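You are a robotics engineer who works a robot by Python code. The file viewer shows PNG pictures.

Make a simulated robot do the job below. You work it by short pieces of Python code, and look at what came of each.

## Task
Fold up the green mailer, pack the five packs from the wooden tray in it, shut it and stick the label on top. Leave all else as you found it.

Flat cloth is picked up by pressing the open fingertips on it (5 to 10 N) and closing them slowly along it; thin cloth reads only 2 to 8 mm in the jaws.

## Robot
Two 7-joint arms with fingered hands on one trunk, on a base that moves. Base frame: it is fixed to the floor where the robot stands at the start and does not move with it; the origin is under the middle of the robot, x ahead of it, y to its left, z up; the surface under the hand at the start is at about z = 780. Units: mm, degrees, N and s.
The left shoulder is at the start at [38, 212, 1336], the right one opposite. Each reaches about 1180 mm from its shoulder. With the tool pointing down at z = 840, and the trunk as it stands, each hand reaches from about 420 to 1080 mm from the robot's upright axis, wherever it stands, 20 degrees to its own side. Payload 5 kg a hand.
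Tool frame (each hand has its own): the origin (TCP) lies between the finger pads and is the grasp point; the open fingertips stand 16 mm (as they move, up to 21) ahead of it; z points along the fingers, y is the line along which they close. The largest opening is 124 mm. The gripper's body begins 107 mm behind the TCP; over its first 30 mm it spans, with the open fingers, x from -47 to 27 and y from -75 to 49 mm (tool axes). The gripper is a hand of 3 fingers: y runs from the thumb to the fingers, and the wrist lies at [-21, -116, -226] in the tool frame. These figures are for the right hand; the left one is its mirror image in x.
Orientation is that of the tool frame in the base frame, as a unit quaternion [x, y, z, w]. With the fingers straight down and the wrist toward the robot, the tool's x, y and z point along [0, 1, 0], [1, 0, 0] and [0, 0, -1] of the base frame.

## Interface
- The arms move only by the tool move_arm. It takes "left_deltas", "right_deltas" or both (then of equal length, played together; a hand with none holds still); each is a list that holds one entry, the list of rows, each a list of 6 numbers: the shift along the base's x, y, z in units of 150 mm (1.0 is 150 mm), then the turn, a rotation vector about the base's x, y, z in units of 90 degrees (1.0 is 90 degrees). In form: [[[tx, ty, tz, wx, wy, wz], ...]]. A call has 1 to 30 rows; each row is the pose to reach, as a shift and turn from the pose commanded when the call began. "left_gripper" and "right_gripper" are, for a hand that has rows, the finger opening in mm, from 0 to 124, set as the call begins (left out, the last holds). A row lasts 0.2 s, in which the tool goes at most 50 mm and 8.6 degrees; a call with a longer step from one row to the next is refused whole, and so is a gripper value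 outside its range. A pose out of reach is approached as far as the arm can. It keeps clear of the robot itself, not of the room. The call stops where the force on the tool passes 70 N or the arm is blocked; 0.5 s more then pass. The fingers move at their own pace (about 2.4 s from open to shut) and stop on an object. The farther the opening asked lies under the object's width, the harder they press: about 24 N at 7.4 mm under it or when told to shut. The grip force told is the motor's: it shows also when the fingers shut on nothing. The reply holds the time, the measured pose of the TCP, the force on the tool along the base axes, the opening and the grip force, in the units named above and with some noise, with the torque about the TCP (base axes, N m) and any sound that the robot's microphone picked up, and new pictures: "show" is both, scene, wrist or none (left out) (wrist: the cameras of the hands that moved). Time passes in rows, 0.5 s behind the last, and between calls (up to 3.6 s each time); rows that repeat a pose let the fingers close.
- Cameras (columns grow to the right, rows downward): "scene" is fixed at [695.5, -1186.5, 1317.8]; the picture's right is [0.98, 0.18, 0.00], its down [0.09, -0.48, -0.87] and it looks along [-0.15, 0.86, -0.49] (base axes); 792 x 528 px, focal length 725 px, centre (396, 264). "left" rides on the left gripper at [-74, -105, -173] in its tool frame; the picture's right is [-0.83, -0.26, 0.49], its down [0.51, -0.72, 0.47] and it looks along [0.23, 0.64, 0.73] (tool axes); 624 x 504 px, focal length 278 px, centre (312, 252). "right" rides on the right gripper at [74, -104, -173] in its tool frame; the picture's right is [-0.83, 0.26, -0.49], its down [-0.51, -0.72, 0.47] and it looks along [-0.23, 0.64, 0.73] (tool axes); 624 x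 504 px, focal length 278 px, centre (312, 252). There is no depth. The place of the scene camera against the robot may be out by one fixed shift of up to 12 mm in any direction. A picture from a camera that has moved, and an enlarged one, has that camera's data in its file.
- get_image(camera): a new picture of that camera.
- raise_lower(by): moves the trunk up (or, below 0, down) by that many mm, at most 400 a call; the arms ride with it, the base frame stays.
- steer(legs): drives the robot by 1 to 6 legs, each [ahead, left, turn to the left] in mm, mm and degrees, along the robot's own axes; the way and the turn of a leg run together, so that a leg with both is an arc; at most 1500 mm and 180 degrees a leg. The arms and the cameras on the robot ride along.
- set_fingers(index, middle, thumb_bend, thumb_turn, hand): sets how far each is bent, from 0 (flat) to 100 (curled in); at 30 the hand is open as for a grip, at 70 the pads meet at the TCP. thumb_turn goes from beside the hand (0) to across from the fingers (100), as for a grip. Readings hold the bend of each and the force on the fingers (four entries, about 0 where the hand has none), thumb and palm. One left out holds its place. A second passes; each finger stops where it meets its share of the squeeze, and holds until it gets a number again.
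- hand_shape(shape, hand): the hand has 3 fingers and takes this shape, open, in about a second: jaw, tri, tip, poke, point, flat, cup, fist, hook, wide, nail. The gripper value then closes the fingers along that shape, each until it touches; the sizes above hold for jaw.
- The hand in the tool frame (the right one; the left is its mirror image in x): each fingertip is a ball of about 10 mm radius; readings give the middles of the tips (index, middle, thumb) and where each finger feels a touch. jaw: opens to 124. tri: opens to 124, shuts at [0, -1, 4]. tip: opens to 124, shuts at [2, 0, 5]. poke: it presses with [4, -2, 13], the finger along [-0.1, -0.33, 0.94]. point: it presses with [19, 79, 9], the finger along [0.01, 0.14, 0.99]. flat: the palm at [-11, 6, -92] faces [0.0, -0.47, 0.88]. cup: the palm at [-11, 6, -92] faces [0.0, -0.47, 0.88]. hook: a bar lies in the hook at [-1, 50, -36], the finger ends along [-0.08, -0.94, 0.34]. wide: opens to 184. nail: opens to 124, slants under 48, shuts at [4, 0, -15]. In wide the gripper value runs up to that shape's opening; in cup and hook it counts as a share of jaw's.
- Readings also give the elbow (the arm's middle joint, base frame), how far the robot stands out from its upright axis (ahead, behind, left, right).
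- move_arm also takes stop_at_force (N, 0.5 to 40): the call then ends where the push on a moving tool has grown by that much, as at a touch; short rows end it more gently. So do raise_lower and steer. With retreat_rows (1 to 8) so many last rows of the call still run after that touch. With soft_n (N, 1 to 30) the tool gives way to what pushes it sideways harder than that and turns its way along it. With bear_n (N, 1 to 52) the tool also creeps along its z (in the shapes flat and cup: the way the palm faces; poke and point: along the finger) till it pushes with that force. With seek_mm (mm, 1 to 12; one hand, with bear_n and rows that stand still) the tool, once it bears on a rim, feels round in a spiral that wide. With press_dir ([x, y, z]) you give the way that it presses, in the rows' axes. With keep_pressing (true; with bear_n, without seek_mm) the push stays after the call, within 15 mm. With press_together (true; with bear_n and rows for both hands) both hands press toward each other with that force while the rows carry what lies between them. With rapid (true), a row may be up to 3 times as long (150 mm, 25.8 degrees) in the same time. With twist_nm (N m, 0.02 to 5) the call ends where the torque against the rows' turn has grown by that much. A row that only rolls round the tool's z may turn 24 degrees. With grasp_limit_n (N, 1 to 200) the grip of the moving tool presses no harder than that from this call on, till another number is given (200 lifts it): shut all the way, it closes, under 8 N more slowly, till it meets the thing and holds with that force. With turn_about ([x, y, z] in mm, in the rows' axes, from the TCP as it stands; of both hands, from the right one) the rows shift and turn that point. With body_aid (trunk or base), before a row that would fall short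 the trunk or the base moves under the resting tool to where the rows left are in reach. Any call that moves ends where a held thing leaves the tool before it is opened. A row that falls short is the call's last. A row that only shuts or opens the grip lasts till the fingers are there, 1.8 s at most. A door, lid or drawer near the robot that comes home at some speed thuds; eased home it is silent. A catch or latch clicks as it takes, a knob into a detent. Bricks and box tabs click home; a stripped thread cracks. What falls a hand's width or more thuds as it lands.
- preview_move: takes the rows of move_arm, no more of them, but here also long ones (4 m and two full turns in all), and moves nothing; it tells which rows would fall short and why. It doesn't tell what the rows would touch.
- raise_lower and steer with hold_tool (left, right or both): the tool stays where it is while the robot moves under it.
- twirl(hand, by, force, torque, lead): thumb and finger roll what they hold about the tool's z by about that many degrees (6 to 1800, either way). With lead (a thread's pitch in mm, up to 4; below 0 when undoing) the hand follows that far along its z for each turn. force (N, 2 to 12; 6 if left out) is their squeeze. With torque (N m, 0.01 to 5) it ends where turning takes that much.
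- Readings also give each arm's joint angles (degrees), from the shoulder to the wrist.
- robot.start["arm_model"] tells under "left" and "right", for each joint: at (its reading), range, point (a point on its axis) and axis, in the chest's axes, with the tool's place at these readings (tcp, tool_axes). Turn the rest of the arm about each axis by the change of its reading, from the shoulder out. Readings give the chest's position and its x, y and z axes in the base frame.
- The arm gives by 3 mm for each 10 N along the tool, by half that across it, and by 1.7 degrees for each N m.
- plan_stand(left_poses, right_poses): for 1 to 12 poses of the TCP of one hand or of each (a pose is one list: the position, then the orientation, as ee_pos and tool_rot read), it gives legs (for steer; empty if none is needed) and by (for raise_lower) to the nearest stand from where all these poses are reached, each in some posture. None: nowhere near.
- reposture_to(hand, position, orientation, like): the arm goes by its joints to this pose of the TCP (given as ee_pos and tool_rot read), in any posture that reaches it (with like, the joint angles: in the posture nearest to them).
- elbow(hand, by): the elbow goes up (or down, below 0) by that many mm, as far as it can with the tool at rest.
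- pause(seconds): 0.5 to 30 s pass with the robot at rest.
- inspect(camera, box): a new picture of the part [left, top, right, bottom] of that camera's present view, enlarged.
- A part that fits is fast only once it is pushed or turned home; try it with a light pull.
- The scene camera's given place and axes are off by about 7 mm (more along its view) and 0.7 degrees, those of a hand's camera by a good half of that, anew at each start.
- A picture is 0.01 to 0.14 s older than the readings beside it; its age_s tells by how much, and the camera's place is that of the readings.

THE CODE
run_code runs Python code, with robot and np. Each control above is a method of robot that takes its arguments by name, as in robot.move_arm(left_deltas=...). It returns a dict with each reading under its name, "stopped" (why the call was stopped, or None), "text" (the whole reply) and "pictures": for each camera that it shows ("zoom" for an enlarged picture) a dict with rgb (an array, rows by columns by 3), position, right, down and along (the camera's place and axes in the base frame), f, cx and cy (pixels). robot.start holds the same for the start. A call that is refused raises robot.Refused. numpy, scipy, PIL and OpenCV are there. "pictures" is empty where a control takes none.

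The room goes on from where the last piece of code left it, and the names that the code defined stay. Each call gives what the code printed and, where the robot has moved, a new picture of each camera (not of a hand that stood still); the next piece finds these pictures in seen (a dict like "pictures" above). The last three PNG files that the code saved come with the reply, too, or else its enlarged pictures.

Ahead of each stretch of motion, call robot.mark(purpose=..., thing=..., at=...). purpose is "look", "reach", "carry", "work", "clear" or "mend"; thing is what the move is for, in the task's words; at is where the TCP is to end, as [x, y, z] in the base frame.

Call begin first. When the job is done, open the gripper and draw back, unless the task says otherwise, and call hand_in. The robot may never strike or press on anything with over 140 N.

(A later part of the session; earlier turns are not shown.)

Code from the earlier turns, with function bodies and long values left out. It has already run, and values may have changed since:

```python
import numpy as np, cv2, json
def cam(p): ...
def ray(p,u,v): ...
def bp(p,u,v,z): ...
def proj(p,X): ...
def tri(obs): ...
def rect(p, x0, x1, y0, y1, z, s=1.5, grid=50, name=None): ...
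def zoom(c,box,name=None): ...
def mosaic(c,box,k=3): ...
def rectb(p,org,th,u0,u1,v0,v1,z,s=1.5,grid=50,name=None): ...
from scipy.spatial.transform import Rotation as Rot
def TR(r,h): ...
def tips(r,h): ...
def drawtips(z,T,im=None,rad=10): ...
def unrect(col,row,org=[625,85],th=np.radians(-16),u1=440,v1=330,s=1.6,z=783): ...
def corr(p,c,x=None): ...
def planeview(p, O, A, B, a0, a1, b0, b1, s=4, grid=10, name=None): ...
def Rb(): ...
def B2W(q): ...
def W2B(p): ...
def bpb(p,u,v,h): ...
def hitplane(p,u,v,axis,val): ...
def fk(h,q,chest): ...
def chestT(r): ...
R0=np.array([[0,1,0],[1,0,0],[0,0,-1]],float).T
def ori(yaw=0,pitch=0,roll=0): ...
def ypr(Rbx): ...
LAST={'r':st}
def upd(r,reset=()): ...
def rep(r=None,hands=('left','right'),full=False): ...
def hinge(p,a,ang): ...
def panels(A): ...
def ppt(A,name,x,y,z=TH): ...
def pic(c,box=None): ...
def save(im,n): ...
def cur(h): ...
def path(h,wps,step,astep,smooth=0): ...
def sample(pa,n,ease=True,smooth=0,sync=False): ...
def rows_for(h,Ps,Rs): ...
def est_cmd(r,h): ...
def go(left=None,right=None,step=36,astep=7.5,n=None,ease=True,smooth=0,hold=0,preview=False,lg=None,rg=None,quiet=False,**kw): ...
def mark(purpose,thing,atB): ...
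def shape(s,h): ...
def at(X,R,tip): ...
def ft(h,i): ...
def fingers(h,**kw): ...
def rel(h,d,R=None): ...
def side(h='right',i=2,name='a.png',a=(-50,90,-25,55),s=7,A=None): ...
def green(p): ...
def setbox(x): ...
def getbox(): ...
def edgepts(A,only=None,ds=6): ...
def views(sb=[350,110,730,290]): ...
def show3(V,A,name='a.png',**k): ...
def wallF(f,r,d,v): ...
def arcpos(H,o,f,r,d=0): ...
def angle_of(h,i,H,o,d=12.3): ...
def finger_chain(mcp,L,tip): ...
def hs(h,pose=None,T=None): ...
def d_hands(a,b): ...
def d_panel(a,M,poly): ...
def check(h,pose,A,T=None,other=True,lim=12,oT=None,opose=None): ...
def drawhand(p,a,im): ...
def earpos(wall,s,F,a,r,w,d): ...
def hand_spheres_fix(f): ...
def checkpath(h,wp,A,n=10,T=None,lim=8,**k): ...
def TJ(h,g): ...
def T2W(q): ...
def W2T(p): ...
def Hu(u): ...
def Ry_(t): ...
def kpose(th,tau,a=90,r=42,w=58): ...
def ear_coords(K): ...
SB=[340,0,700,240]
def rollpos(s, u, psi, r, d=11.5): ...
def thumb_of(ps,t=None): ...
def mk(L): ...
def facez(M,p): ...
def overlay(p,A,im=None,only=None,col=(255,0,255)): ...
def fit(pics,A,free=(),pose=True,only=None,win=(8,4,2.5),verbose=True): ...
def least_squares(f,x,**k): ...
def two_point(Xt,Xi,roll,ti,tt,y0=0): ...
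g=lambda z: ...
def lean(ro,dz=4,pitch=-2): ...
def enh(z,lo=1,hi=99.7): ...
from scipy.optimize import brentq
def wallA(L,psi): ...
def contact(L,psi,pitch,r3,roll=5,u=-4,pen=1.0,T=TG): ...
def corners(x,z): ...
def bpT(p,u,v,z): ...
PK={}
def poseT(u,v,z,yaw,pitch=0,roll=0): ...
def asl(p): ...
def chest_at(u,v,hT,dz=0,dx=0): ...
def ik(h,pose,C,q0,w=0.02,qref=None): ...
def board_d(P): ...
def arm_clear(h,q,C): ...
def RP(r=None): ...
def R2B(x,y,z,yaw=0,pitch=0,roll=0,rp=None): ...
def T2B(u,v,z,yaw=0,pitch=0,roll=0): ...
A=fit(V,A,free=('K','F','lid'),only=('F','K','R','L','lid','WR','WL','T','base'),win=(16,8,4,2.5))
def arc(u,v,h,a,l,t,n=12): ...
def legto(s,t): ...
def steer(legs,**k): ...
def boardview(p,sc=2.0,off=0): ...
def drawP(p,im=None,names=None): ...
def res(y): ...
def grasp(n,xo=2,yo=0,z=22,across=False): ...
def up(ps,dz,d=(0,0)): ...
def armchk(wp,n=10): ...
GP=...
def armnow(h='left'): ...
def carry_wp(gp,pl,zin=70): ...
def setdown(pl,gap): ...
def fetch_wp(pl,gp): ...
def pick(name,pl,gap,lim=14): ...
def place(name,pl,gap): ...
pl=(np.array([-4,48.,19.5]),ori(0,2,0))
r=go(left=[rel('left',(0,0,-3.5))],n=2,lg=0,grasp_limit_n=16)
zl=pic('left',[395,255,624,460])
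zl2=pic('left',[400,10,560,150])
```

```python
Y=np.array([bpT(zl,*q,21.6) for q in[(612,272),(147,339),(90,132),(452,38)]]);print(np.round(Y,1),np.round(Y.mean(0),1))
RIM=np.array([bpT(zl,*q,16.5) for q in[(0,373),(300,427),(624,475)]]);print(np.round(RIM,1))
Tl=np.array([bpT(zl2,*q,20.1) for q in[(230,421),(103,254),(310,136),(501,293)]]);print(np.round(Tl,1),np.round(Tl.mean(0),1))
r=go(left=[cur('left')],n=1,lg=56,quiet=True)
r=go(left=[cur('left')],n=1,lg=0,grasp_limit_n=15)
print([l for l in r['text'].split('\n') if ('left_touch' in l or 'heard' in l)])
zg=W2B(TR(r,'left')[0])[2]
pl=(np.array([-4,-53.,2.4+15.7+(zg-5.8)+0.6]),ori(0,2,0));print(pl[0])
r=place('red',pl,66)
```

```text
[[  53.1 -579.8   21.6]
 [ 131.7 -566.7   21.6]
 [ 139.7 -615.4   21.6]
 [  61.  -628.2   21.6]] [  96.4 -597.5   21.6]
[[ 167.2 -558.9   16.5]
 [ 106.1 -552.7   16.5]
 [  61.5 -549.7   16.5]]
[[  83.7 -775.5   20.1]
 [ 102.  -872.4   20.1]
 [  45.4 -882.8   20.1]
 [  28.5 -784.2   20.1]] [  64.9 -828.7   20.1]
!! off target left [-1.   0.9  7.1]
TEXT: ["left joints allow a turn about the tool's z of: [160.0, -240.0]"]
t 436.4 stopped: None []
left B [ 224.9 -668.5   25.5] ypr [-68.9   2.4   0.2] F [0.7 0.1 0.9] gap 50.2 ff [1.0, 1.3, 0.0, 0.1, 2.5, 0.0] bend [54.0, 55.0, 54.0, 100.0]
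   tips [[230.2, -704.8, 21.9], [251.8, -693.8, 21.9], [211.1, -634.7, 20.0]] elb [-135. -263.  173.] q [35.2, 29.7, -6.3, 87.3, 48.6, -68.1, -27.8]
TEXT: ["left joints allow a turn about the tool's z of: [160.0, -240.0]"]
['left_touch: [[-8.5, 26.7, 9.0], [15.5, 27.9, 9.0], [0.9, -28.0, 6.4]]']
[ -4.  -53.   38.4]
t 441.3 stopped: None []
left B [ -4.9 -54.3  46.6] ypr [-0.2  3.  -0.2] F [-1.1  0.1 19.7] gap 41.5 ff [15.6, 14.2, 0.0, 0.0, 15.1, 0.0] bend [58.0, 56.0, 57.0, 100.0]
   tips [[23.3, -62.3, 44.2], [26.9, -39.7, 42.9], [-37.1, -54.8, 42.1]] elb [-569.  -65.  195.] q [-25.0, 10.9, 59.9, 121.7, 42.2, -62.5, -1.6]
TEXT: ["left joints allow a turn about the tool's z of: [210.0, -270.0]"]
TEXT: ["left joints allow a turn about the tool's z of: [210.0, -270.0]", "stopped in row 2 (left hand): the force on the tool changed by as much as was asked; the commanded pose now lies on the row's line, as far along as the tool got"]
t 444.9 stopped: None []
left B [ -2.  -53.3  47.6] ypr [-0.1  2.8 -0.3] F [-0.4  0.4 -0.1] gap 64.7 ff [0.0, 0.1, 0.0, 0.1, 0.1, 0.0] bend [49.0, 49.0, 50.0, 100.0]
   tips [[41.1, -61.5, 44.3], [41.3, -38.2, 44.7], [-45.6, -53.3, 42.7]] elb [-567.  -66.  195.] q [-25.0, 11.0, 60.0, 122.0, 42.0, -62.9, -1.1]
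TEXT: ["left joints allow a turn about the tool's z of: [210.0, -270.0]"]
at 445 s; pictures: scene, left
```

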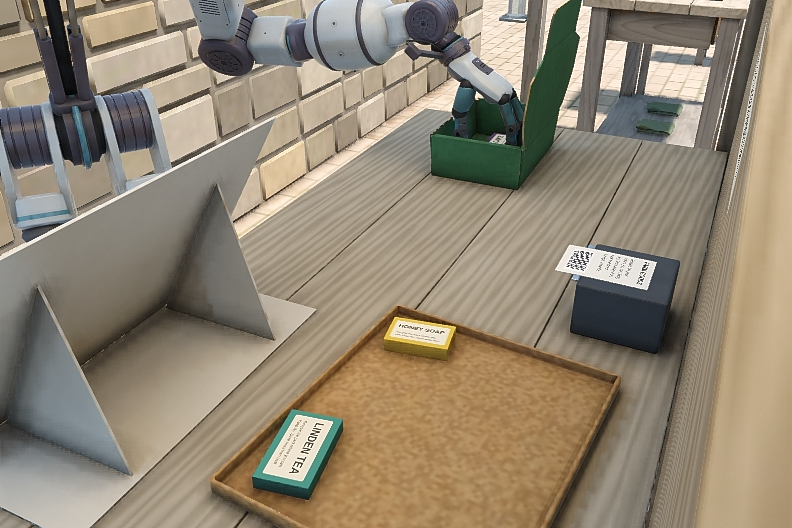

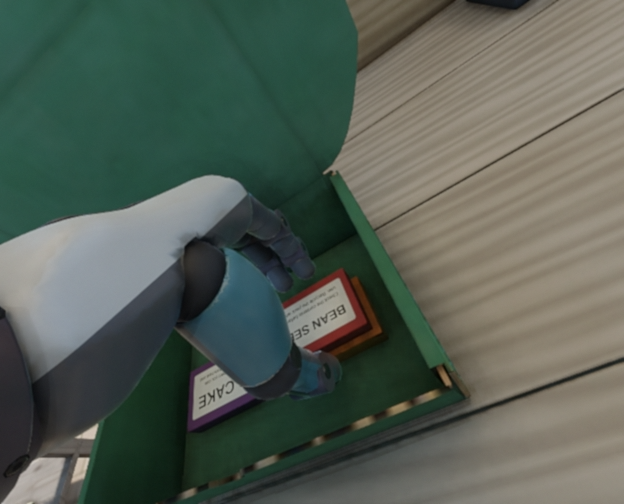

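```python
PK['yellow'][:2]=[95.7,-597.0];PK['teal'][:2]=[64.2,-827.5]
GP['yellow']=grasp('yellow',xo=17,yo=-7,z=22.5)
def pick(name,pl,gap,lim=14):
    gp=GP[name];mark('reach',name+' pack',gp[0])
    r=go(left=fetch_wp(pl,gp)[:-1]+[up(gp,12)],smooth=1,step=42,astep=8,lg=gap,quiet=True);armnow()
    r=go(left=[up(gp,-4)],n=4,ease=False,stop_at_force=3)
    return r
def grip(lim=14):
    r=go(left=[cur('left')],n=1,lg=0,grasp_limit_n=lim,hold=1)
    print([l for l in r['text'].split('\n') if ('left_touch' in l or 'heard' in l)]);return r
r=pick('yellow',(np.array([-4,-53,47.]),pl[1]),64)
print(np.round(W2T(tips(r,'left')),1))
```

```text
TEXT: ["left joints allow a turn about the tool's z of: [170.0, -180.0]"]
arm-board clearance (np.float64(141.2204200273065), array([-195., -149.,  168.]))
t 451.2 stopped: stopped in row 4 (left hand): the force on the tool changed by as much as was asked; the commanded pose now lies on the row's line, as far along as the tool got []
left B [  88.  -652.4   21.4] ypr [-82.1   1.   -0.2] F [-0.9  0.2  0. ] gap 64.2 ff [0.0, 0.0, 0.1, 0.1, 0.6, 0.0] bend [49.0, 49.0, 50.0, 100.0]
   tips [[85.7, -695.1, 16.4], [109.7, -692.0, 17.7], [82.6, -609.5, 17.0]] elb [-179. -193.  167.] q [24.2, 33.9, -9.4, 103.6, 53.9, -70.5, -28.9]
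TEXT: ["left joints allow a turn about the tool's z of: [170.0, -180.0]", "stopped in row 4 (left hand): the force on the tool changed by as much as was asked; the commanded pose now lies on the row's line, as far along as the tool got"]
[[  76.  -648.4   16.4]
 [ 100.  -644.8   17.7]
 [  71.2 -562.9   17. ]]
at 451 s; pictures: scene, left
```

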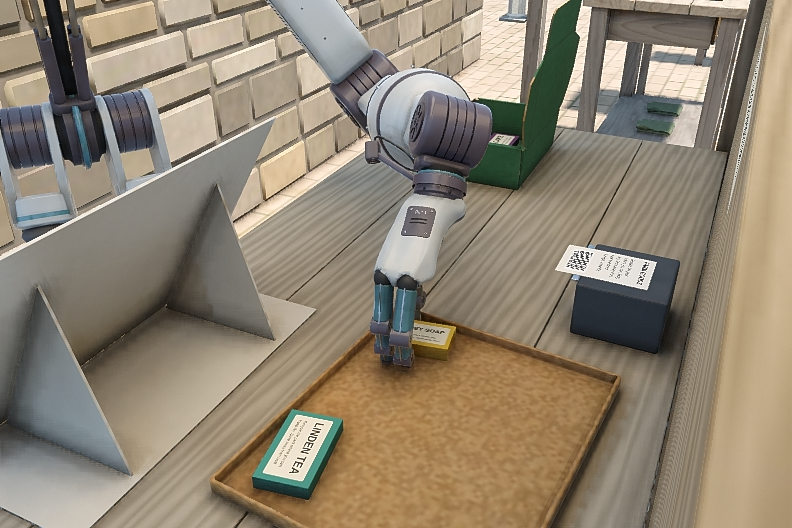

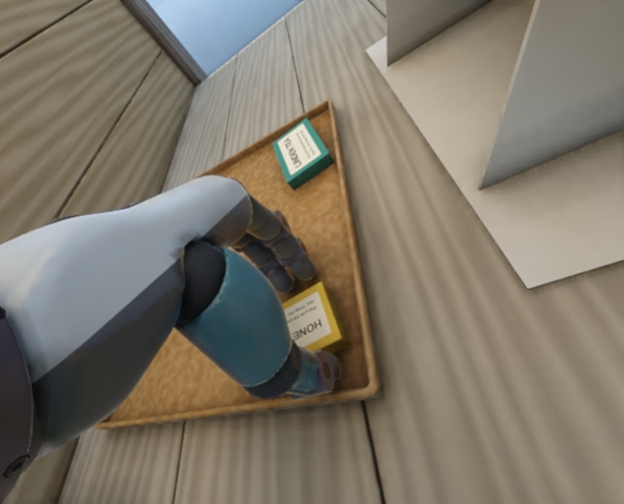

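```python
r=grip(14)
if r['left_finger_gap']>38 and min(r['left_finger forces'][4],sum(r['left_finger forces'][:2]))>7:
    pl=(np.array([-4,31.,33.8]),ori(0,1.5,0))
    r=place('yellow',pl,62)
```

```text
t 453.1 stopped: None []
left B [  88.  -652.4   21.4] ypr [-82.1   1.   -0.2] F [-0.1  1.   0.7] gap 44.1 ff [8.3, 4.8, 0.0, 0.1, 14.4, 0.1] bend [57.0, 57.0, 56.0, 100.0]
   tips [[84.2, -682.7, 17.1], [107.4, -679.3, 17.4], [83.1, -618.1, 17.4]] elb [-177. -192.  165.] q [24.2, 33.9, -9.4, 103.5, 53.9, -70.5, -28.9]
TEXT: ["left joints allow a turn about the tool's z of: [170.0, -180.0]"]
['left_touch: [[-9.1, 21.8, 5.4], [15.4, 21.5, 4.6], [-0.4, -28.2, 5.0]]']
t 458.2 stopped: None []
left B [-4.4 27.9 38. ] ypr [-0.1  1.3 -0.3] F [ 0.4  0.3 -0.1] gap 43.5 ff [8.1, 4.8, 0.0, 0.1, 12.9, 0.0] bend [57.0, 57.0, 56.0, 100.0]
   tips [[25.0, 20.0, 33.8], [24.9, 43.5, 34.1], [-39.1, 27.9, 33.8]] elb [-562.  -26.  224.] q [-28.6, 14.8, 64.3, 113.2, 51.1, -60.0, -7.9]
TEXT: ["left joints allow a turn about the tool's z of: [190.0, -270.0]"]
TEXT: ["left joints allow a turn about the tool's z of: [190.0, -270.0]", "stopped in row 2 (left hand): the force on the tool changed by as much as was asked; the commanded pose now lies on the row's line, as far along as the tool got"]
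t 461.0 stopped: None []
left B [-2.8 29.1 34.4] ypr [-0.1  1.3 -0.2] F [-0.8  0.5  0. ] gap 61.7 ff [0.0, 0.0, 0.0, 0.0, 0.0, 0.1] bend [50.0, 50.0, 50.0, 100.0]
   tips [[38.4, 21.0, 30.2], [38.5, 46.0, 30.0], [-44.5, 29.1, 30.4]] elb [-560.  -26.  224.] q [-28.6, 14.8, 64.2, 112.8, 51.1, -59.7, -8.1]
TEXT: ["left joints allow a turn about the tool's z of: [190.0, -270.0]"]
at 461 s; pictures: scene, left
```

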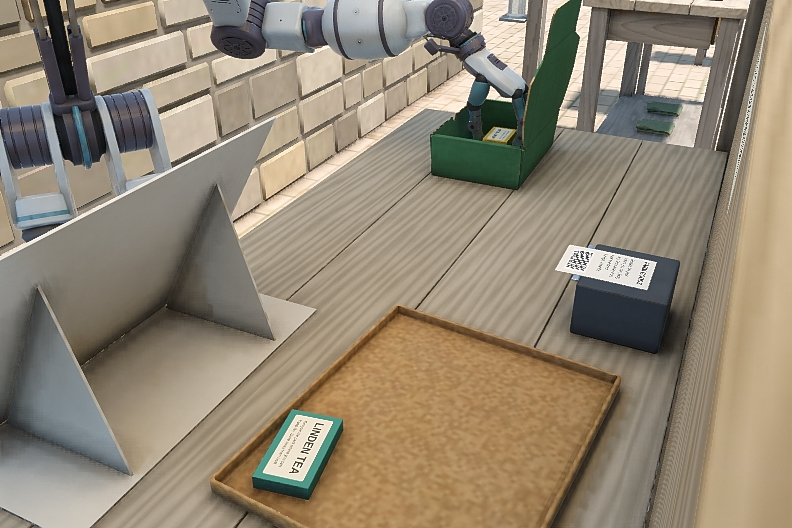

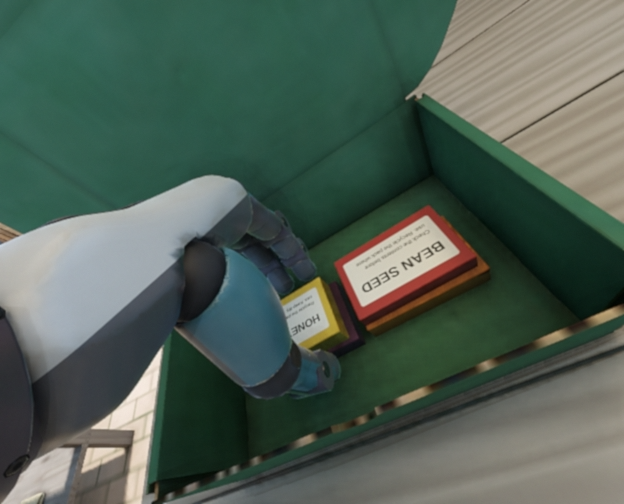

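```python
GP['teal']=grasp('teal',across=True,xo=3,yo=-1,z=22.5);gp=GP['teal']
C=chestT(LAST['r'])
def parts(q):
    p,R,J=fk('left',q,C);J=W2T(J);t=np.linspace(0,1,11)[:,None]
    return np.round(board_d(J[3]+t*(J[5]-J[3]))),np.round(J[3]),np.round(J[5]),round(board_d(J[1]+t*(J[3]-J[1])).min())
for q0 in ([36.8,25.6,-13.3,90.6,52.4,-73.2,-37.5],[24.2,33.9,-9.4,103.6,53.9,-70.5,-28.9],[55,28,-40,88,50,-50,-10]):
    for dz in (0,60,130):
        q,e=ik('left',(B2W(gp[0]+[0,0,dz]),Rb()@gp[1]),C,np.array(q0));print(dz,np.round(q),parts(q))
S,N=hs('left',gp,TJ('left',114));d=board_d(W2T(B2W(S[:,:3])))-S[:,3];print(round(d.min()),N[d.argmin()],np.round(W2T(B2W(gp[0]+np.array(TJ('left',114))@gp[1].T))))
```

```text
0 [ 40.  14. -19.  89.  37. -71. -24.] (array([227., 192., 158., 126., 101.,  87.,  89., 104., 123., 145., 168.]), array([-188., -351.,  145.]), array([  61., -704.,  244.]), 227)
60 [ 43.  15. -19.  94.  38. -77. -20.] (array([223., 188., 154., 123.,  96.,  78.,  78.,  97., 121., 145., 171.]), array([-170., -356.,  157.]), array([  61., -704.,  304.]), 223)
130 [ 47.  16. -19.  98.  39. -84. -17.] (array([212., 179., 146., 115.,  88.,  77.,  89., 116., 143., 171., 199.]), array([-146., -366.,  175.]), array([  61., -704.,  374.]), 212)
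0 [ 41.  16. -22.  89.  38. -70. -22.] (array([236., 200., 165., 134., 108.,  92.,  92., 106., 125., 146., 168.]), array([-177., -342.,  150.]), array([  61., -704.,  244.]), 236)
60 [ 43.  17. -21.  94.  39. -76. -19.] (array([232., 197., 163., 131., 103.,  83.,  82., 100., 123., 147., 171.]), array([-159., -346.,  163.]), array([  61., -704.,  304.]), 232)
130 [ 47.  18. -21.  98.  41. -82. -15.] (array([223., 189., 156., 124.,  97.,  85.,  95., 120., 146., 173., 199.]), array([-135., -356.,  182.]), array([  61., -704.,  374.]), 223)
0 [ 51.  30. -44.  89.  49. -57.  -8.] (array([294., 254., 217., 181., 151., 128., 119., 125., 139., 153., 168.]), array([ -86., -287.,  222.]), array([  61., -704.,  244.]), 290)
60 [ 53.  32. -43.  94.  50. -63.  -5.] (array([296., 256., 218., 183., 153., 131., 122., 129., 143., 157., 171.]), array([ -70., -285.,  239.]), array([  61., -704.,  304.]), 291)
130 [ 57.  33. -42.  98.  52. -68.  -2.] (array([293., 256., 220., 189., 164., 147., 144., 153., 169., 184., 199.]), array([ -51., -290.,  263.]), array([  61., -704.,  374.]), 289)
75 cam [[  65. -896.   20.]
 [  89. -892.   20.]
 [  50. -764.   17.]]
at 461 s; pictures: none, as the robot has not moved
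```

```python
mark('reach','teal pack',gp[0])
g0=T2B(90,-640,115,-80,2)
wp=[up((np.array([-4,29.,34]),ori(0,2,0)),60),(np.array([-7,15,132.]),ori(0,2,0)),(np.array([-15,-190,145.]),ori(-15,2,0)),T2B(70,-480,145,-55,2),g0]
r=go(left=wp[:2],n=4,smooth=1,ease=False,quiet=True) if False else None
r=go(left=wp,smooth=1,step=42,astep=8,lg=66);armnow()
r=upd(robot.elbow(hand='left',by=90));rep(r,['left']);armnow()
q=np.array(r['left_joint angles']);C=chestT(r)
for dz in (60,0):
    q,e=ik('left',(B2W(gp[0]+[0,0,dz]),Rb()@gp[1]),C,q);print(dz,np.round(q),parts(q))
```

```text
t 465.7 stopped: None []
left B [ 100.5 -684.1  115.6] ypr [-81.2   2.2   0.2] F [-0.   0.9 -0.6] gap 64.7 ff [0.1, 0.0, 0.1, 0.0, 0.0, 0.1] bend [49.0, 49.0, 49.0, 100.0]
   tips [[99.6, -726.4, 111.7], [122.8, -723.0, 111.7], [94.4, -641.3, 111.0]] elb [-129. -207.  196.] q [32.2, 36.8, -12.3, 107.6, 55.4, -75.2, -20.1]
TEXT: ["left joints allow a turn about the tool's z of: [180.0, -160.0]"]
arm-board clearance (np.float64(138.80820196816998), array([-147., -166.,  194.]))
t 467.1 stopped: None []
left B [ 100.4 -683.7  115.5] ypr [-80.9   2.3   0.3] F [0.2 0.1 0.1] gap 64.7 ff [0.1, 0.0, 0.0, 0.0, 0.0, 0.1] bend [49.0, 49.0, 49.0, 100.0]
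   tips [[99.8, -726.1, 111.7], [122.9, -722.4, 111.7], [94.1, -641.0, 110.8]] elb [ -70. -154.  282.] q [39.5, 50.9, -29.7, 107.7, 62.8, -61.1, -11.0]
arm-board clearance (np.float64(144.60164803189878), array([ -89., -110.,  280.]))
60 [ 52.  30. -40.  94.  49. -64.  -6.] (array([289., 250., 212., 177., 146., 125., 117., 125., 140., 155., 171.]), array([ -81., -291.,  227.]), array([  61., -704.,  304.]), 286)
0 [ 49.  29. -41.  89.  48. -59.  -9.] (array([289., 250., 212., 177., 147., 124., 115., 123., 137., 152., 168.]), array([ -97., -291.,  211.]), array([  61., -704.,  244.]), 286)
at 467 s; pictures: scene, left
```

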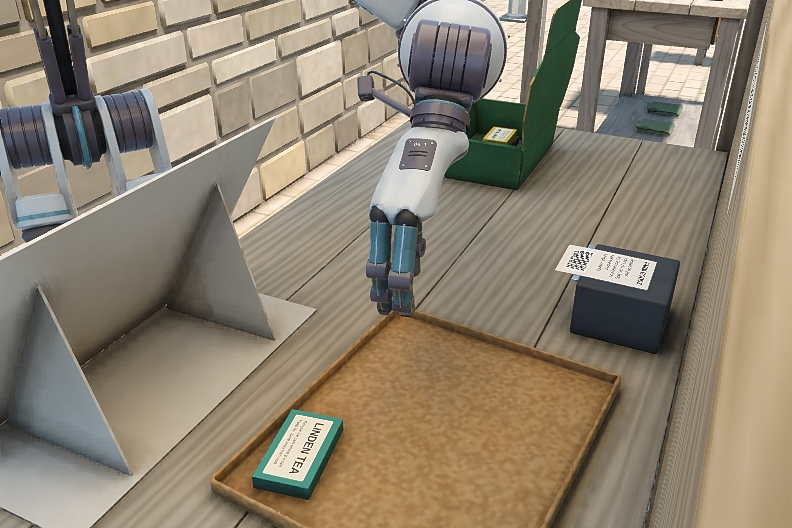

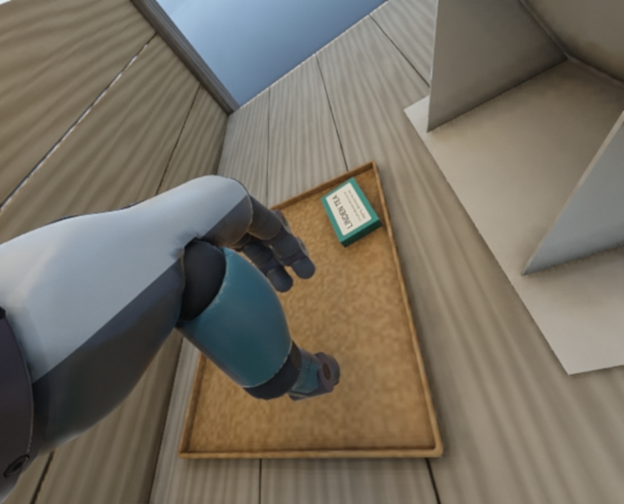

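```python
def partsnow():
    global C
    C=chestT(LAST['r']);q=np.array(LAST['r']['left_joint angles']);p=parts(q);print(p);return p[0].min()
r=go(left=[T2B(72,-765,85,-80,2)],lg=114,n=4);d=partsnow()
if d>118:
    r=go(left=[up(gp,32)],n=3);d=partsnow()
save(drawP(pic('left'),names=['teal']),'a.png')
```

```text
t 468.4 stopped: None []
left B [  79.7 -810.    86.9] ypr [-80.9   2.2   0.2] F [-0.4 -0.3 -0.1] gap 115.1 ff [0.0, 0.0, 0.1, 0.0, 0.0, 0.0] bend [33.0, 33.0, 33.0, 98.0]
   tips [[81.7, -877.2, 84.9], [106.1, -873.6, 84.5], [69.5, -742.9, 80.8]] elb [ -64. -274.  235.] q [47.6, 36.8, -37.1, 99.1, 52.4, -63.6, -7.3]
TEXT: ["left joints allow a turn about the tool's z of: [170.0, -150.0]"]
(array([351., 311., 273., 237., 203., 175., 155., 145., 149., 164., 180.]), array([ -82., -229.,  234.]), array([  70., -638.,  307.]), 339)
t 469.5 stopped: None []
left B [  67.  -874.3   55.1] ypr [-81.4   2.2   0.1] F [-0.6 -0.6  0.9] gap 115.1 ff [0.0, 0.1, 0.0, 0.0, 0.1, 0.0] bend [33.0, 33.0, 33.0, 98.0]
   tips [[68.2, -941.6, 53.1], [92.7, -938.2, 52.7], [57.4, -807.1, 49.0]] elb [ -73. -335.  217.] q [50.2, 29.6, -40.3, 91.8, 48.4, -61.8, -7.9]
TEXT: ["left joints allow a turn about the tool's z of: [170.0, -150.0]"]
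(array([290., 251., 213., 177., 146., 123., 113., 121., 135., 151., 166.]), array([ -90., -290.,  218.]), array([  60., -703.,  276.]), 287)
at 470 s; pictures: scene, left, a.png
```

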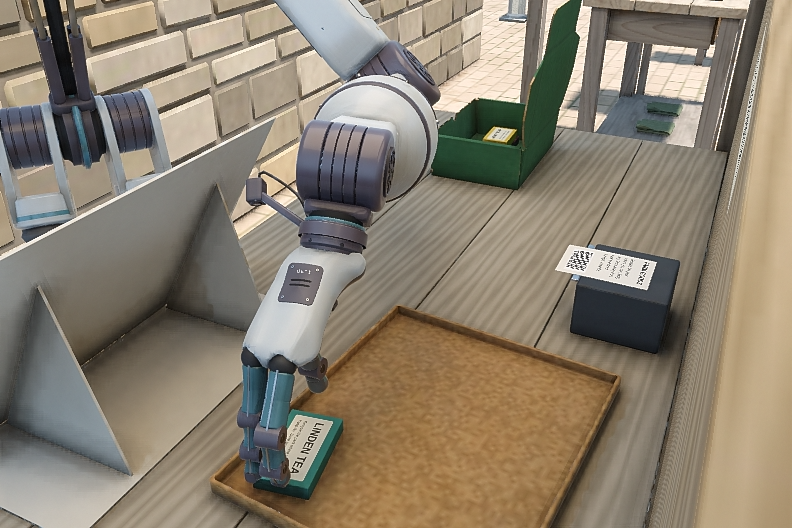

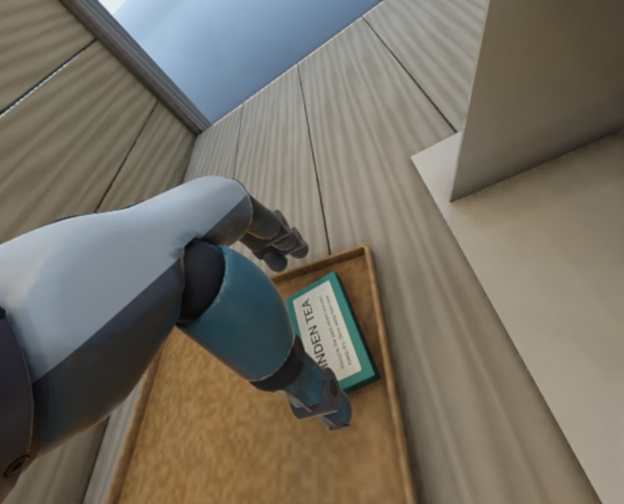

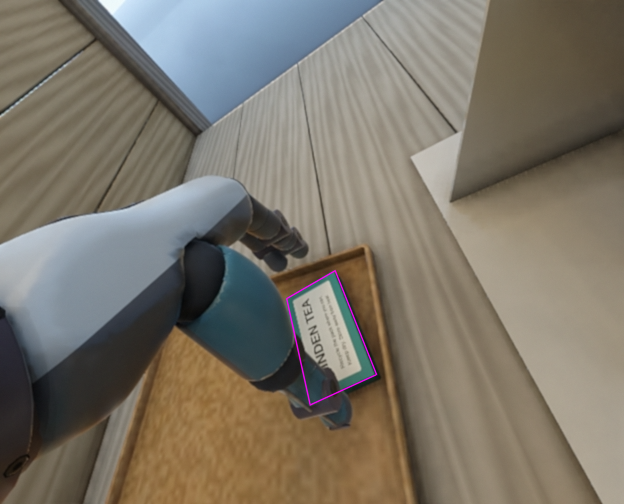

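```python
gp=(gp[0]+[0,3,0],ori(ypr(gp[1])[0],0.6,0));GP['teal']=gp
r=go(left=[up(gp,9)],n=2,quiet=True)
r=go(left=[up(gp,-4)],n=4,ease=False,stop_at_force=3);print(np.round(W2T(tips(r,'left')),1));d=partsnow()
if W2T(tips(r,'left'))[:,2].max()<19.6: r=grip(16)
```

```text
TEXT: ["left joints allow a turn about the tool's z of: [170.0, -160.0]"]
t 471.4 stopped: stopped in row 3 (left hand): the force on the tool changed by as much as was asked; the commanded pose now lies on the row's line, as far along as the tool got []
left B [  67.4 -870.8   28.6] ypr [-81.4   1.    0.3] F [-0.7  1.6  0.5] gap 115.1 ff [0.5, 0.0, 0.0, 0.1, 0.1, 0.0] bend [33.0, 33.0, 33.0, 98.0]
   tips [[68.7, -938.0, 25.2], [93.2, -934.6, 24.9], [57.8, -803.5, 23.9]] elb [ -78. -330.  212.] q [49.5, 29.2, -41.0, 89.7, 47.9, -60.8, -9.0]
TEXT: ["left joints allow a turn about the tool's z of: [170.0, -160.0]", "stopped in row 3 (left hand): the force on the tool changed by as much as was asked; the commanded pose now lies on the row's line, as far along as the tool got"]
[[  63.9 -891.6   25.2]
 [  88.3 -887.7   24.9]
 [  50.4 -757.3   23.9]]
(array([289., 250., 213., 177., 147., 124., 115., 122., 137., 152., 167.]), array([ -95., -291.,  214.]), array([  62., -703.,  252.]), 286)
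at 471 s; pictures: scene, left
```

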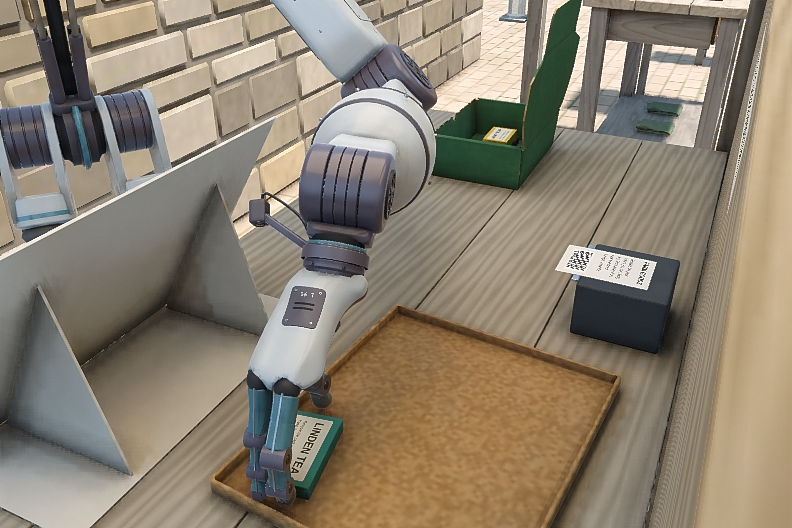

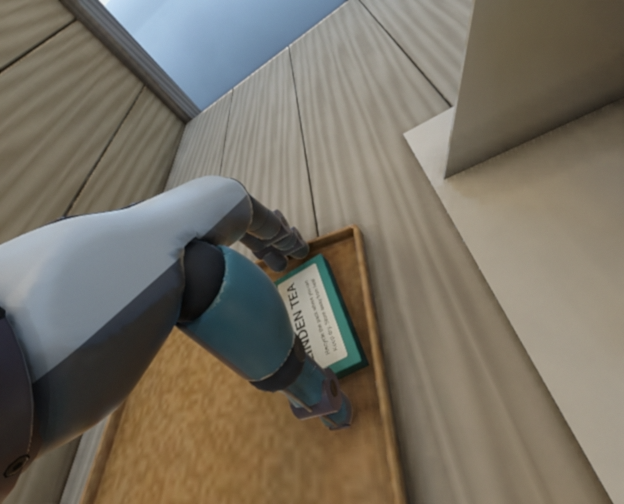

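```python
r=go(left=[rel('left',(-0.7,4.5,-1)),rel('left',(-1.2,8,-5)),rel('left',(-1.2,8,-10))],n=5,ease=False,stop_at_force=4);print(np.round(W2T(tips(r,'left')),1))
if W2T(tips(r,'left'))[:,2].max()<19.6: r=grip(16)
```

```text
t 472.9 stopped: None []
left B [  65.5 -862.3   20.7] ypr [-81.4   0.9   0.4] F [-0.2  1.3  1.2] gap 114.4 ff [0.0, 1.0, 0.1, 0.1, 0.1, 0.0] bend [33.0, 33.0, 33.0, 98.0]
   tips [[66.5, -929.5, 16.1], [91.3, -926.1, 16.9], [55.9, -795.0, 16.1]] elb [ -79. -322.  209.] q [48.5, 29.8, -40.9, 89.9, 47.9, -60.0, -9.3]
TEXT: ["left joints allow a turn about the tool's z of: [170.0, -160.0]"]
[[  61.6 -883.1   16.1]
 [  86.3 -879.2   16.9]
 [  48.3 -748.9   16.1]]
t 473.8 stopped: None []
left B [  65.6 -862.1   20.8] ypr [-81.4   0.9   0.4] F [-0.5 -0.4  1.2] gap 97.2 ff [1.2, 1.1, 0.1, 0.0, 2.1, 0.1] bend [39.0, 38.0, 39.0, 98.0]
   tips [[65.8, -919.6, 17.1], [90.5, -918.5, 15.8], [56.7, -803.2, 17.5]] elb [ -79. -322.  209.] q [48.6, 29.8, -40.9, 89.9, 47.9, -60.1, -9.3]
TEXT: ["left joints allow a turn about the tool's z of: [170.0, -160.0]"]
['left_touch: [[-6.0, 49.1, 4.9], [12.3, 57.6, 13.1], [-1.6, -55.0, 6.7]]']
at 474 s; pictures: scene, left
```

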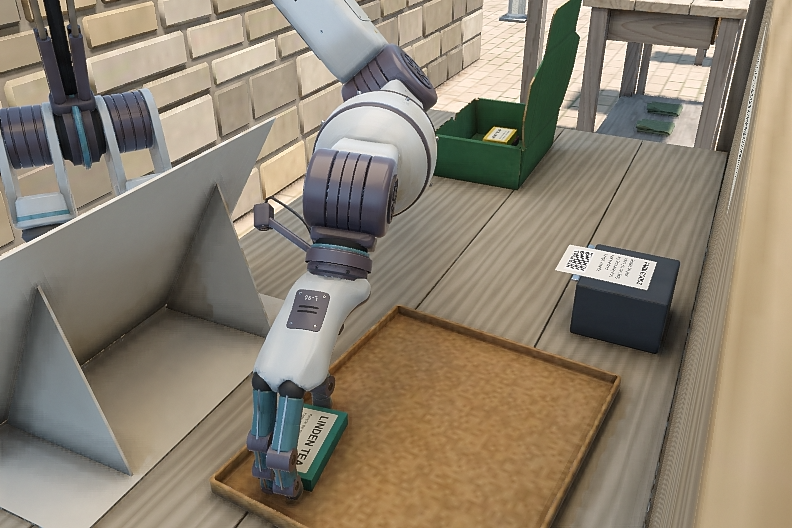

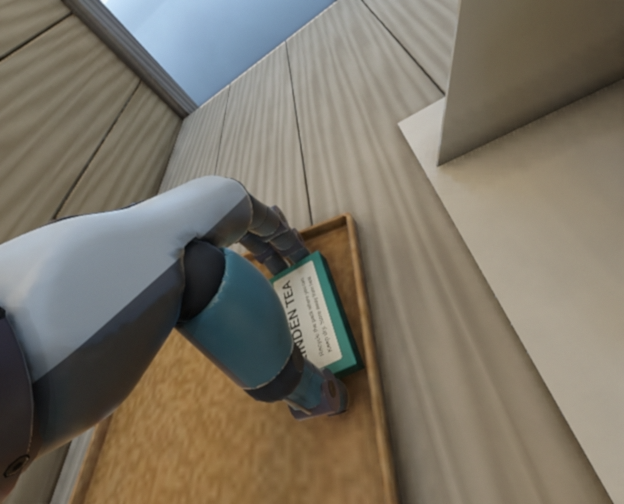

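```python
r=go(left=[cur('left')],n=1,hold=2,lg=0,grasp_limit_n=16)
print([l for l in r['text'].split('\n') if ('left_touch' in l or 'heard' in l)])
pl=(np.array([-8,-2.,2.4+14.8+15.8+15.5]),ori(-90,1,0))
g1=cur('left')
wp=[up(g1,40),T2B(80,-720,110,-80,1),T2B(60,-450,150,-75,1),(np.array([-15,-190,150.]),ori(-80,1,0)),(np.array([-10,-25,138.]),pl[1]),up(pl,50),up(pl,5)]
checkpath('left',wp,A,n=30,lim=12,other=False)
go(left=wp,smooth=1,step=42,astep=8,preview=True)
q=np.array(r['left_joint angles']);C=chestT(r);Ps,Rs=sample(path('left',wp,36,7.5),12,False)
for p,R in zip(Ps,Rs):
    q,e=ik('left',(B2W(p),Rb()@R),C,q);print(np.round(p),np.round(q),parts(q)[0].min(),parts(q)[1])
```

```text
t 474.9 stopped: None []
left B [  65.5 -862.2   21.1] ypr [-81.3   0.7   0.3] F [-0.1 -0.4  2.2] gap 95.9 ff [8.9, 4.7, 0.0, 0.0, 15.1, 0.0] bend [40.0, 39.0, 39.0, 99.0]
   tips [[65.3, -918.4, 16.6], [90.0, -916.3, 16.8], [57.1, -805.4, 16.6]] elb [ -80. -327.  212.] q [48.6, 29.7, -41.0, 89.9, 47.9, -60.3, -9.2]
TEXT: ["left joints allow a turn about the tool's z of: [170.0, -160.0]"]
['left_touch: [[-9.1, 48.8, 5.2], [15.5, 50.1, 5.7], [-0.4, -52.1, 5.6]]']
25 rows: every row is in reach
left fingertips at the last pose, as now bent (base frame): [[614.0, 145.0, 831.0], [638.0, 138.0, 831.0], [650.0, 254.0, 830.0]]
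[  75. -826.   79.] [ 49.  35. -38.  97.  51. -65.  -7.] 136.0 [ -82. -247.  231.]
[  87. -752.  112.] [ 45.  43. -34. 104.  57. -66.  -8.] 179.0 [ -79. -177.  255.]
[  83. -669.  124.] [ 38.  53. -29. 112.  61. -63.  -7.] 208.0 [-93. -93. 287.]
[  79. -587.  137.] [ 27.  64. -22. 117.  67. -56.  -7.] 248.0 [-113.  -11.  346.]
[  74. -505.  149.] [ 16.  84. -22. 121.  77. -37.  -6.] 307.0 [-116.   55.  495.]
[  53. -424.  150.] [ 20. 103. -40. 124.  95. -16. -19.] 365.0 [-128.   60.  640.]
[  30. -344.  150.] [ 44. 108. -68. 125. 120. -15. -51.] 430.0 [-184.   94.  668.]
[   6. -264.  150.] [ 62. 115. -89. 124. 135. -21. -73.] 501.0 [-253.  128.  672.]
[ -15. -184.  150.] [  72.  121. -100.  121.  141.  -30.  -88.] 575.0 [-318.  149.  672.]
[ -12. -101.  144.] [  78.  123. -105.  111.  145.  -43. -101.] 656.0 [-346.  159.  657.]
[-10. -21. 132.] [  82.  123. -110.  101.  147.  -53. -112.] 733.0 [-353.  163.  640.]
[-8. -2. 54.] [  89.  118. -122.   93.  150.  -51. -119.] 745.0 [-320.  162.  596.]
at 475 s; pictures: scene
```

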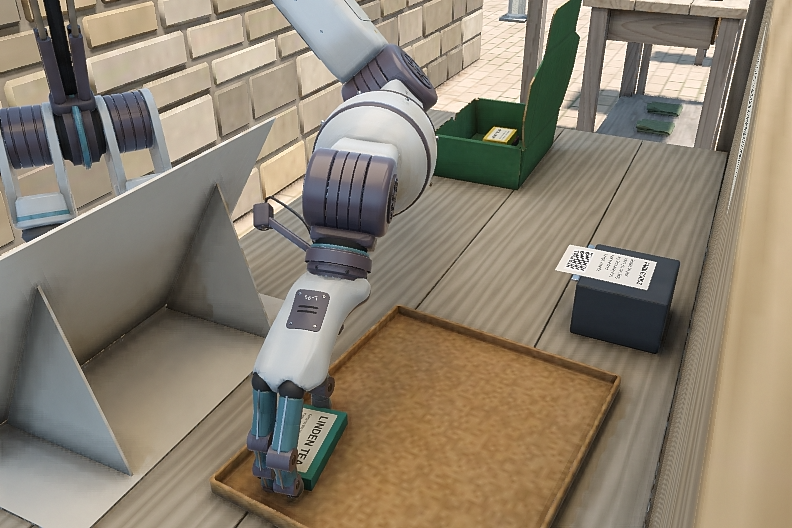

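```python
mark('carry','teal pack',pl[0])
r=go(left=wp[:3],smooth=1,step=40,astep=8,quiet=True) if False else go(left=wp[:-1]+[up(pl,12)],smooth=1,step=40,astep=8)
V=views(SB);show3(V,A)
```

```text
t 481.4 stopped: None []
left B [-5.5 -0.7 57.5] ypr [-90.1   1.1  -0.2] F [-0.9  0.1 -0.3] gap 94.5 ff [9.6, 4.8, 0.1, 0.1, 14.3, 0.0] bend [40.0, 39.0, 40.0, 99.0]
   tips [[-14.3, -56.2, 53.5], [10.4, -58.0, 53.5], [-5.1, 56.1, 52.6]] elb [-306.  129.  586.] q [91.8, 118.8, -122.0, 92.9, 147.1, -52.6, -116.7]
TEXT: ["left joints allow a turn about the tool's z of: [110.0, -100.0]"]
at 481 s; pictures: scene, left, a.png, b.png
```

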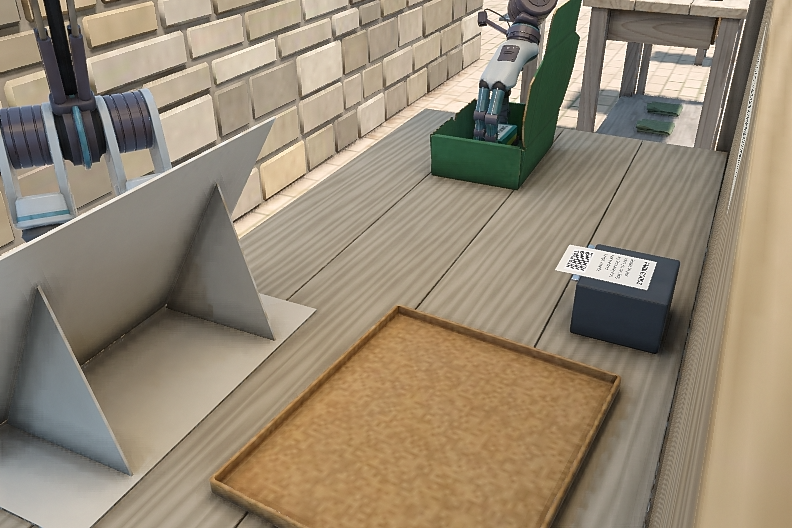

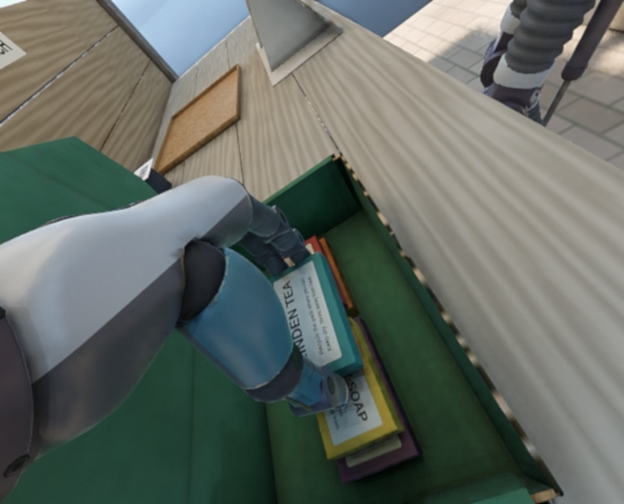

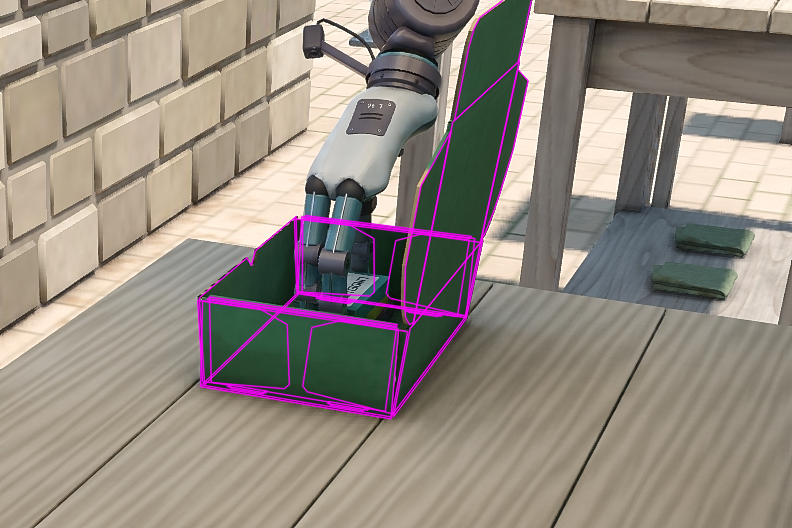

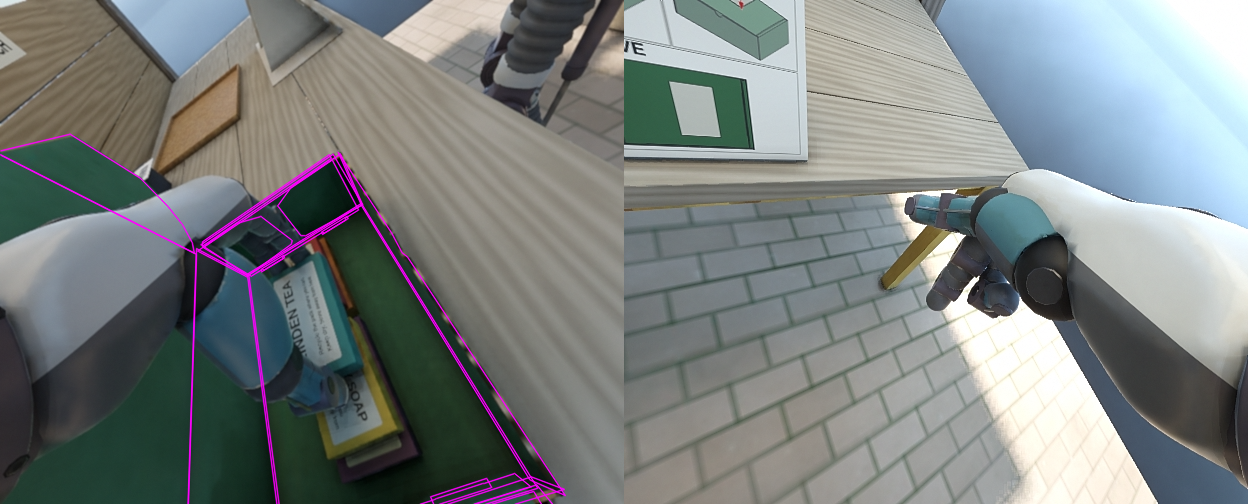

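```python
r=go(left=[rel('left',(0,0,-13))],n=4,ease=False,stop_at_force=3)
mark('clear','teal pack',(-30,20,150))
r=go(left=[rel('left',(0,0,1.5))],n=1,hold=1,lg=109)
r=go(left=[rel('left',(0,0,50)),(np.array([-25,10,150.]),ori(-80,0,0))],smooth=1)
z=pic('left',[230,130,530,400]);save(g(z),'a.png')
```

```text
t 482.8 stopped: stopped in row 4 (left hand): the force on the tool changed by as much as was asked; the commanded pose now lies on the row's line, as far along as the tool got []
left B [-6.9 -1.7 52.1] ypr [-89.9   1.   -0.3] F [ 0.3 -0.5  0.1] gap 94.4 ff [9.4, 4.7, 0.1, 0.0, 14.7, 0.0] bend [40.0, 39.0, 40.0, 99.0]
   tips [[-15.6, -57.3, 48.0], [9.1, -59.0, 48.0], [-6.6, 55.0, 47.3]] elb [-302.  128.  587.] q [92.2, 118.5, -122.9, 92.8, 147.1, -51.9, -117.0]
TEXT: ["left joints allow a turn about the tool's z of: [110.0, -100.0]", "stopped in row 4 (left hand): the force on the tool changed by as much as was asked; the commanded pose now lies on the row's line, as far along as the tool got"]
t 483.7 stopped: None []
left B [-8.3 -2.  53.2] ypr [-89.9   1.1  -0.3] F [0.  0.8 0. ] gap 102.0 ff [0.0, 0.0, 0.1, 0.1, 0.1, 0.0] bend [37.0, 37.0, 37.0, 98.0]
   tips [[-16.8, -61.6, 50.2], [8.1, -61.7, 49.9], [-8.2, 58.6, 48.0]] elb [-304.  131.  585.] q [92.2, 118.8, -122.8, 93.0, 147.1, -52.1, -117.0]
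TEXT: ["left joints allow a turn about the tool's z of: [110.0, -100.0]"]
t 485.3 stopped: None []
left B [-27.1   9.5 150.5] ypr [-80.1  -0.1   0.1] F [-0.8  0.4 -0.3] gap 110.4 ff [0.0, 0.0, 0.1, 0.0, 0.0, 0.0] bend [34.0, 35.0, 34.0, 98.0]
   tips [[-24.4, -54.7, 145.5], [0.5, -51.0, 145.0], [-37.9, 74.2, 146.8]] elb [-377.  132.  649.] q [84.0, 129.2, -110.1, 102.6, 145.5, -50.5, -105.0]
TEXT: ["left joints allow a turn about the tool's z of: [120.0, -100.0]"]
at 485 s; pictures: scene, left, a.png
```

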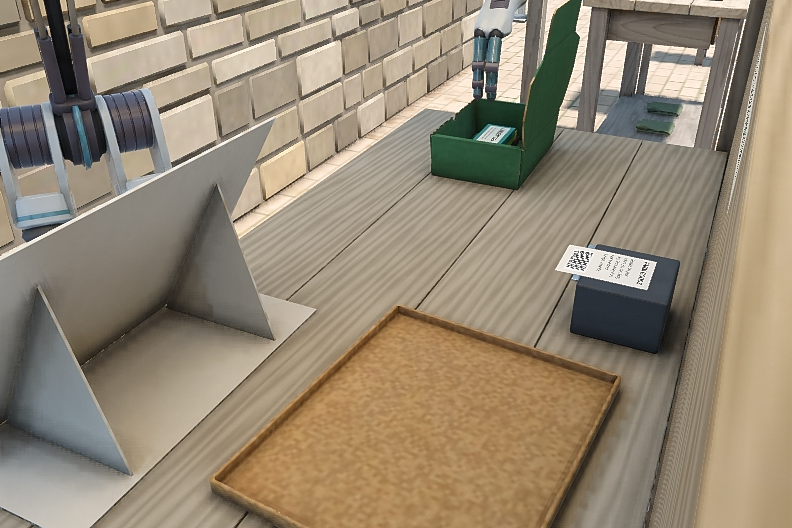

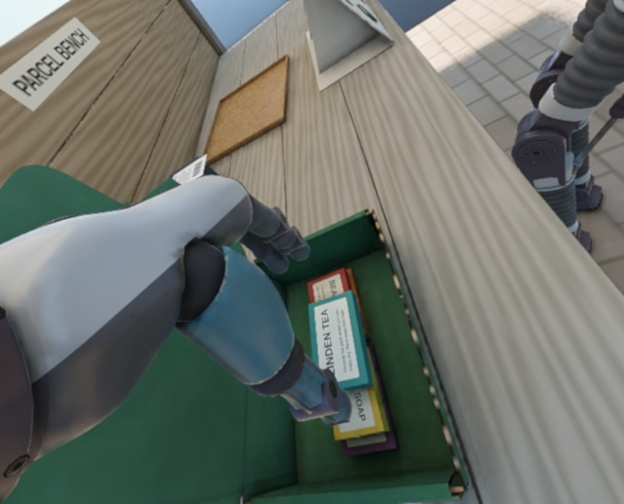

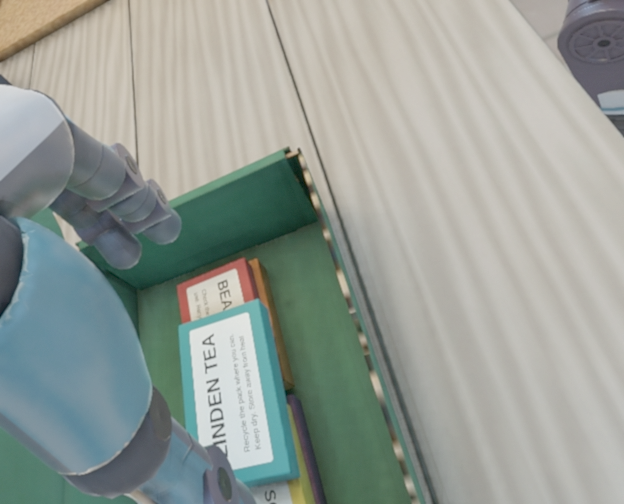

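```python
V=views(SB);A=fit(V,A,free=('K','F','lid'),only=('F','K','R','L','lid','WR','WL','T','base'),win=(6,4,2.5))
def mirror(ps):
    y,p,ro=ypr_exact(ps[1]);return (ps[0]*[1,-1,1],ori(-y,p,-ro))
def ypr_exact(R):
    e=Rot.from_matrix(R@R0.T).as_euler('ZYX',degrees=True);return e[0],-e[1],e[2]
def wingpt(a,x,y,d):
    # point on the left wing, d off its outer face's middle plane
    M=panels(a)['WL'][0];return (M@np.array([162.5+x,117+y,1.2-d,1]))[:3]
def lid_d(a,X):
    M=panels(a)['lid'][0];q=np.linalg.inv(M)@np.r_[X,1];return q[2]-1.2,q[0]-162.5,q[1]
GA=66;TA=np.array(TJ('left',GA))
def poseA(w,pitch,roll,x=116,y=50,br=11.2):
    a=dict(A);a.update(WL=w,WR=w);Tt=wingpt(a,x,y,11.0)
    def f(yaw):
        p,R=at(Tt,ori(yaw,pitch,roll),TA[2]);return lid_d(a,p+R@TA[1])[0]-br
    yaw=brentq(f,-150,-40);return at(Tt,ori(yaw,pitch,roll),TA[2]),a
for w,p,ro in [(0,22,8),(25,20,8),(50,18,8),(75,15,8),(95,12,8),(115,10,8)]:
    ps,a=poseA(w,p,ro);print(w,np.round(ps[0]),ypr(ps[1]),'mid on lid',np.round(lid_d(a,ps[0]+ps[1]@TA[1])),check('left',ps,a,T=TA,other=False,lim=10))
```

```text
box [644.96 196.27 -13.79] {'K': 85.0, 'F': 85.0, 'lid': -0.6} n [320, 40] med 0.7
0 [ 96. 133. 212.] [-115.4   22.     8. ] mid on lid [ 11. 146.  89.] [('lid', 0.0, 'middle3'), ('T', 3.0, 'middle1'), ('WL', -5.6, 'thumb2')]
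25 [ 84. 129. 213.] [-99.4  20.    8. ] mid on lid [ 11. 145.  86.] [('lid', 0.0, 'middle3'), ('T', 3.8, 'middle2'), ('WL', -4.6, 'thumb2')]
50 [ 74. 118. 214.] [-85.3  18.    8. ] mid on lid [ 11. 145.  78.] [('lid', 0.0, 'middle3'), ('T', 1.4, 'middle2'), ('WL', -3.2, 'thumb2')]
75 [ 67. 102. 213.] [-75.2  15.    8. ] mid on lid [ 11. 142.  65.] [('lid', -0.9, 'middle2'), ('T', 0.0, 'middle2'), ('WL', -1.7, 'thumb2')]
95 [ 64.  85. 212.] [-71.6  12.    8. ] mid on lid [ 11. 138.  50.] [('lid', -1.9, 'middle2'), ('T', -0.5, 'middle2'), ('WL', -0.7, 'thumb3')]
115 [ 64.  66. 210.] [-72.6  10.    8. ] mid on lid [ 11. 135.  31.] [('lid', -1.9, 'middle2'), ('T', -0.4, 'middle2'), ('WL', -0.7, 'thumb3')]
at 485 s; pictures: 716_zoom.png
```

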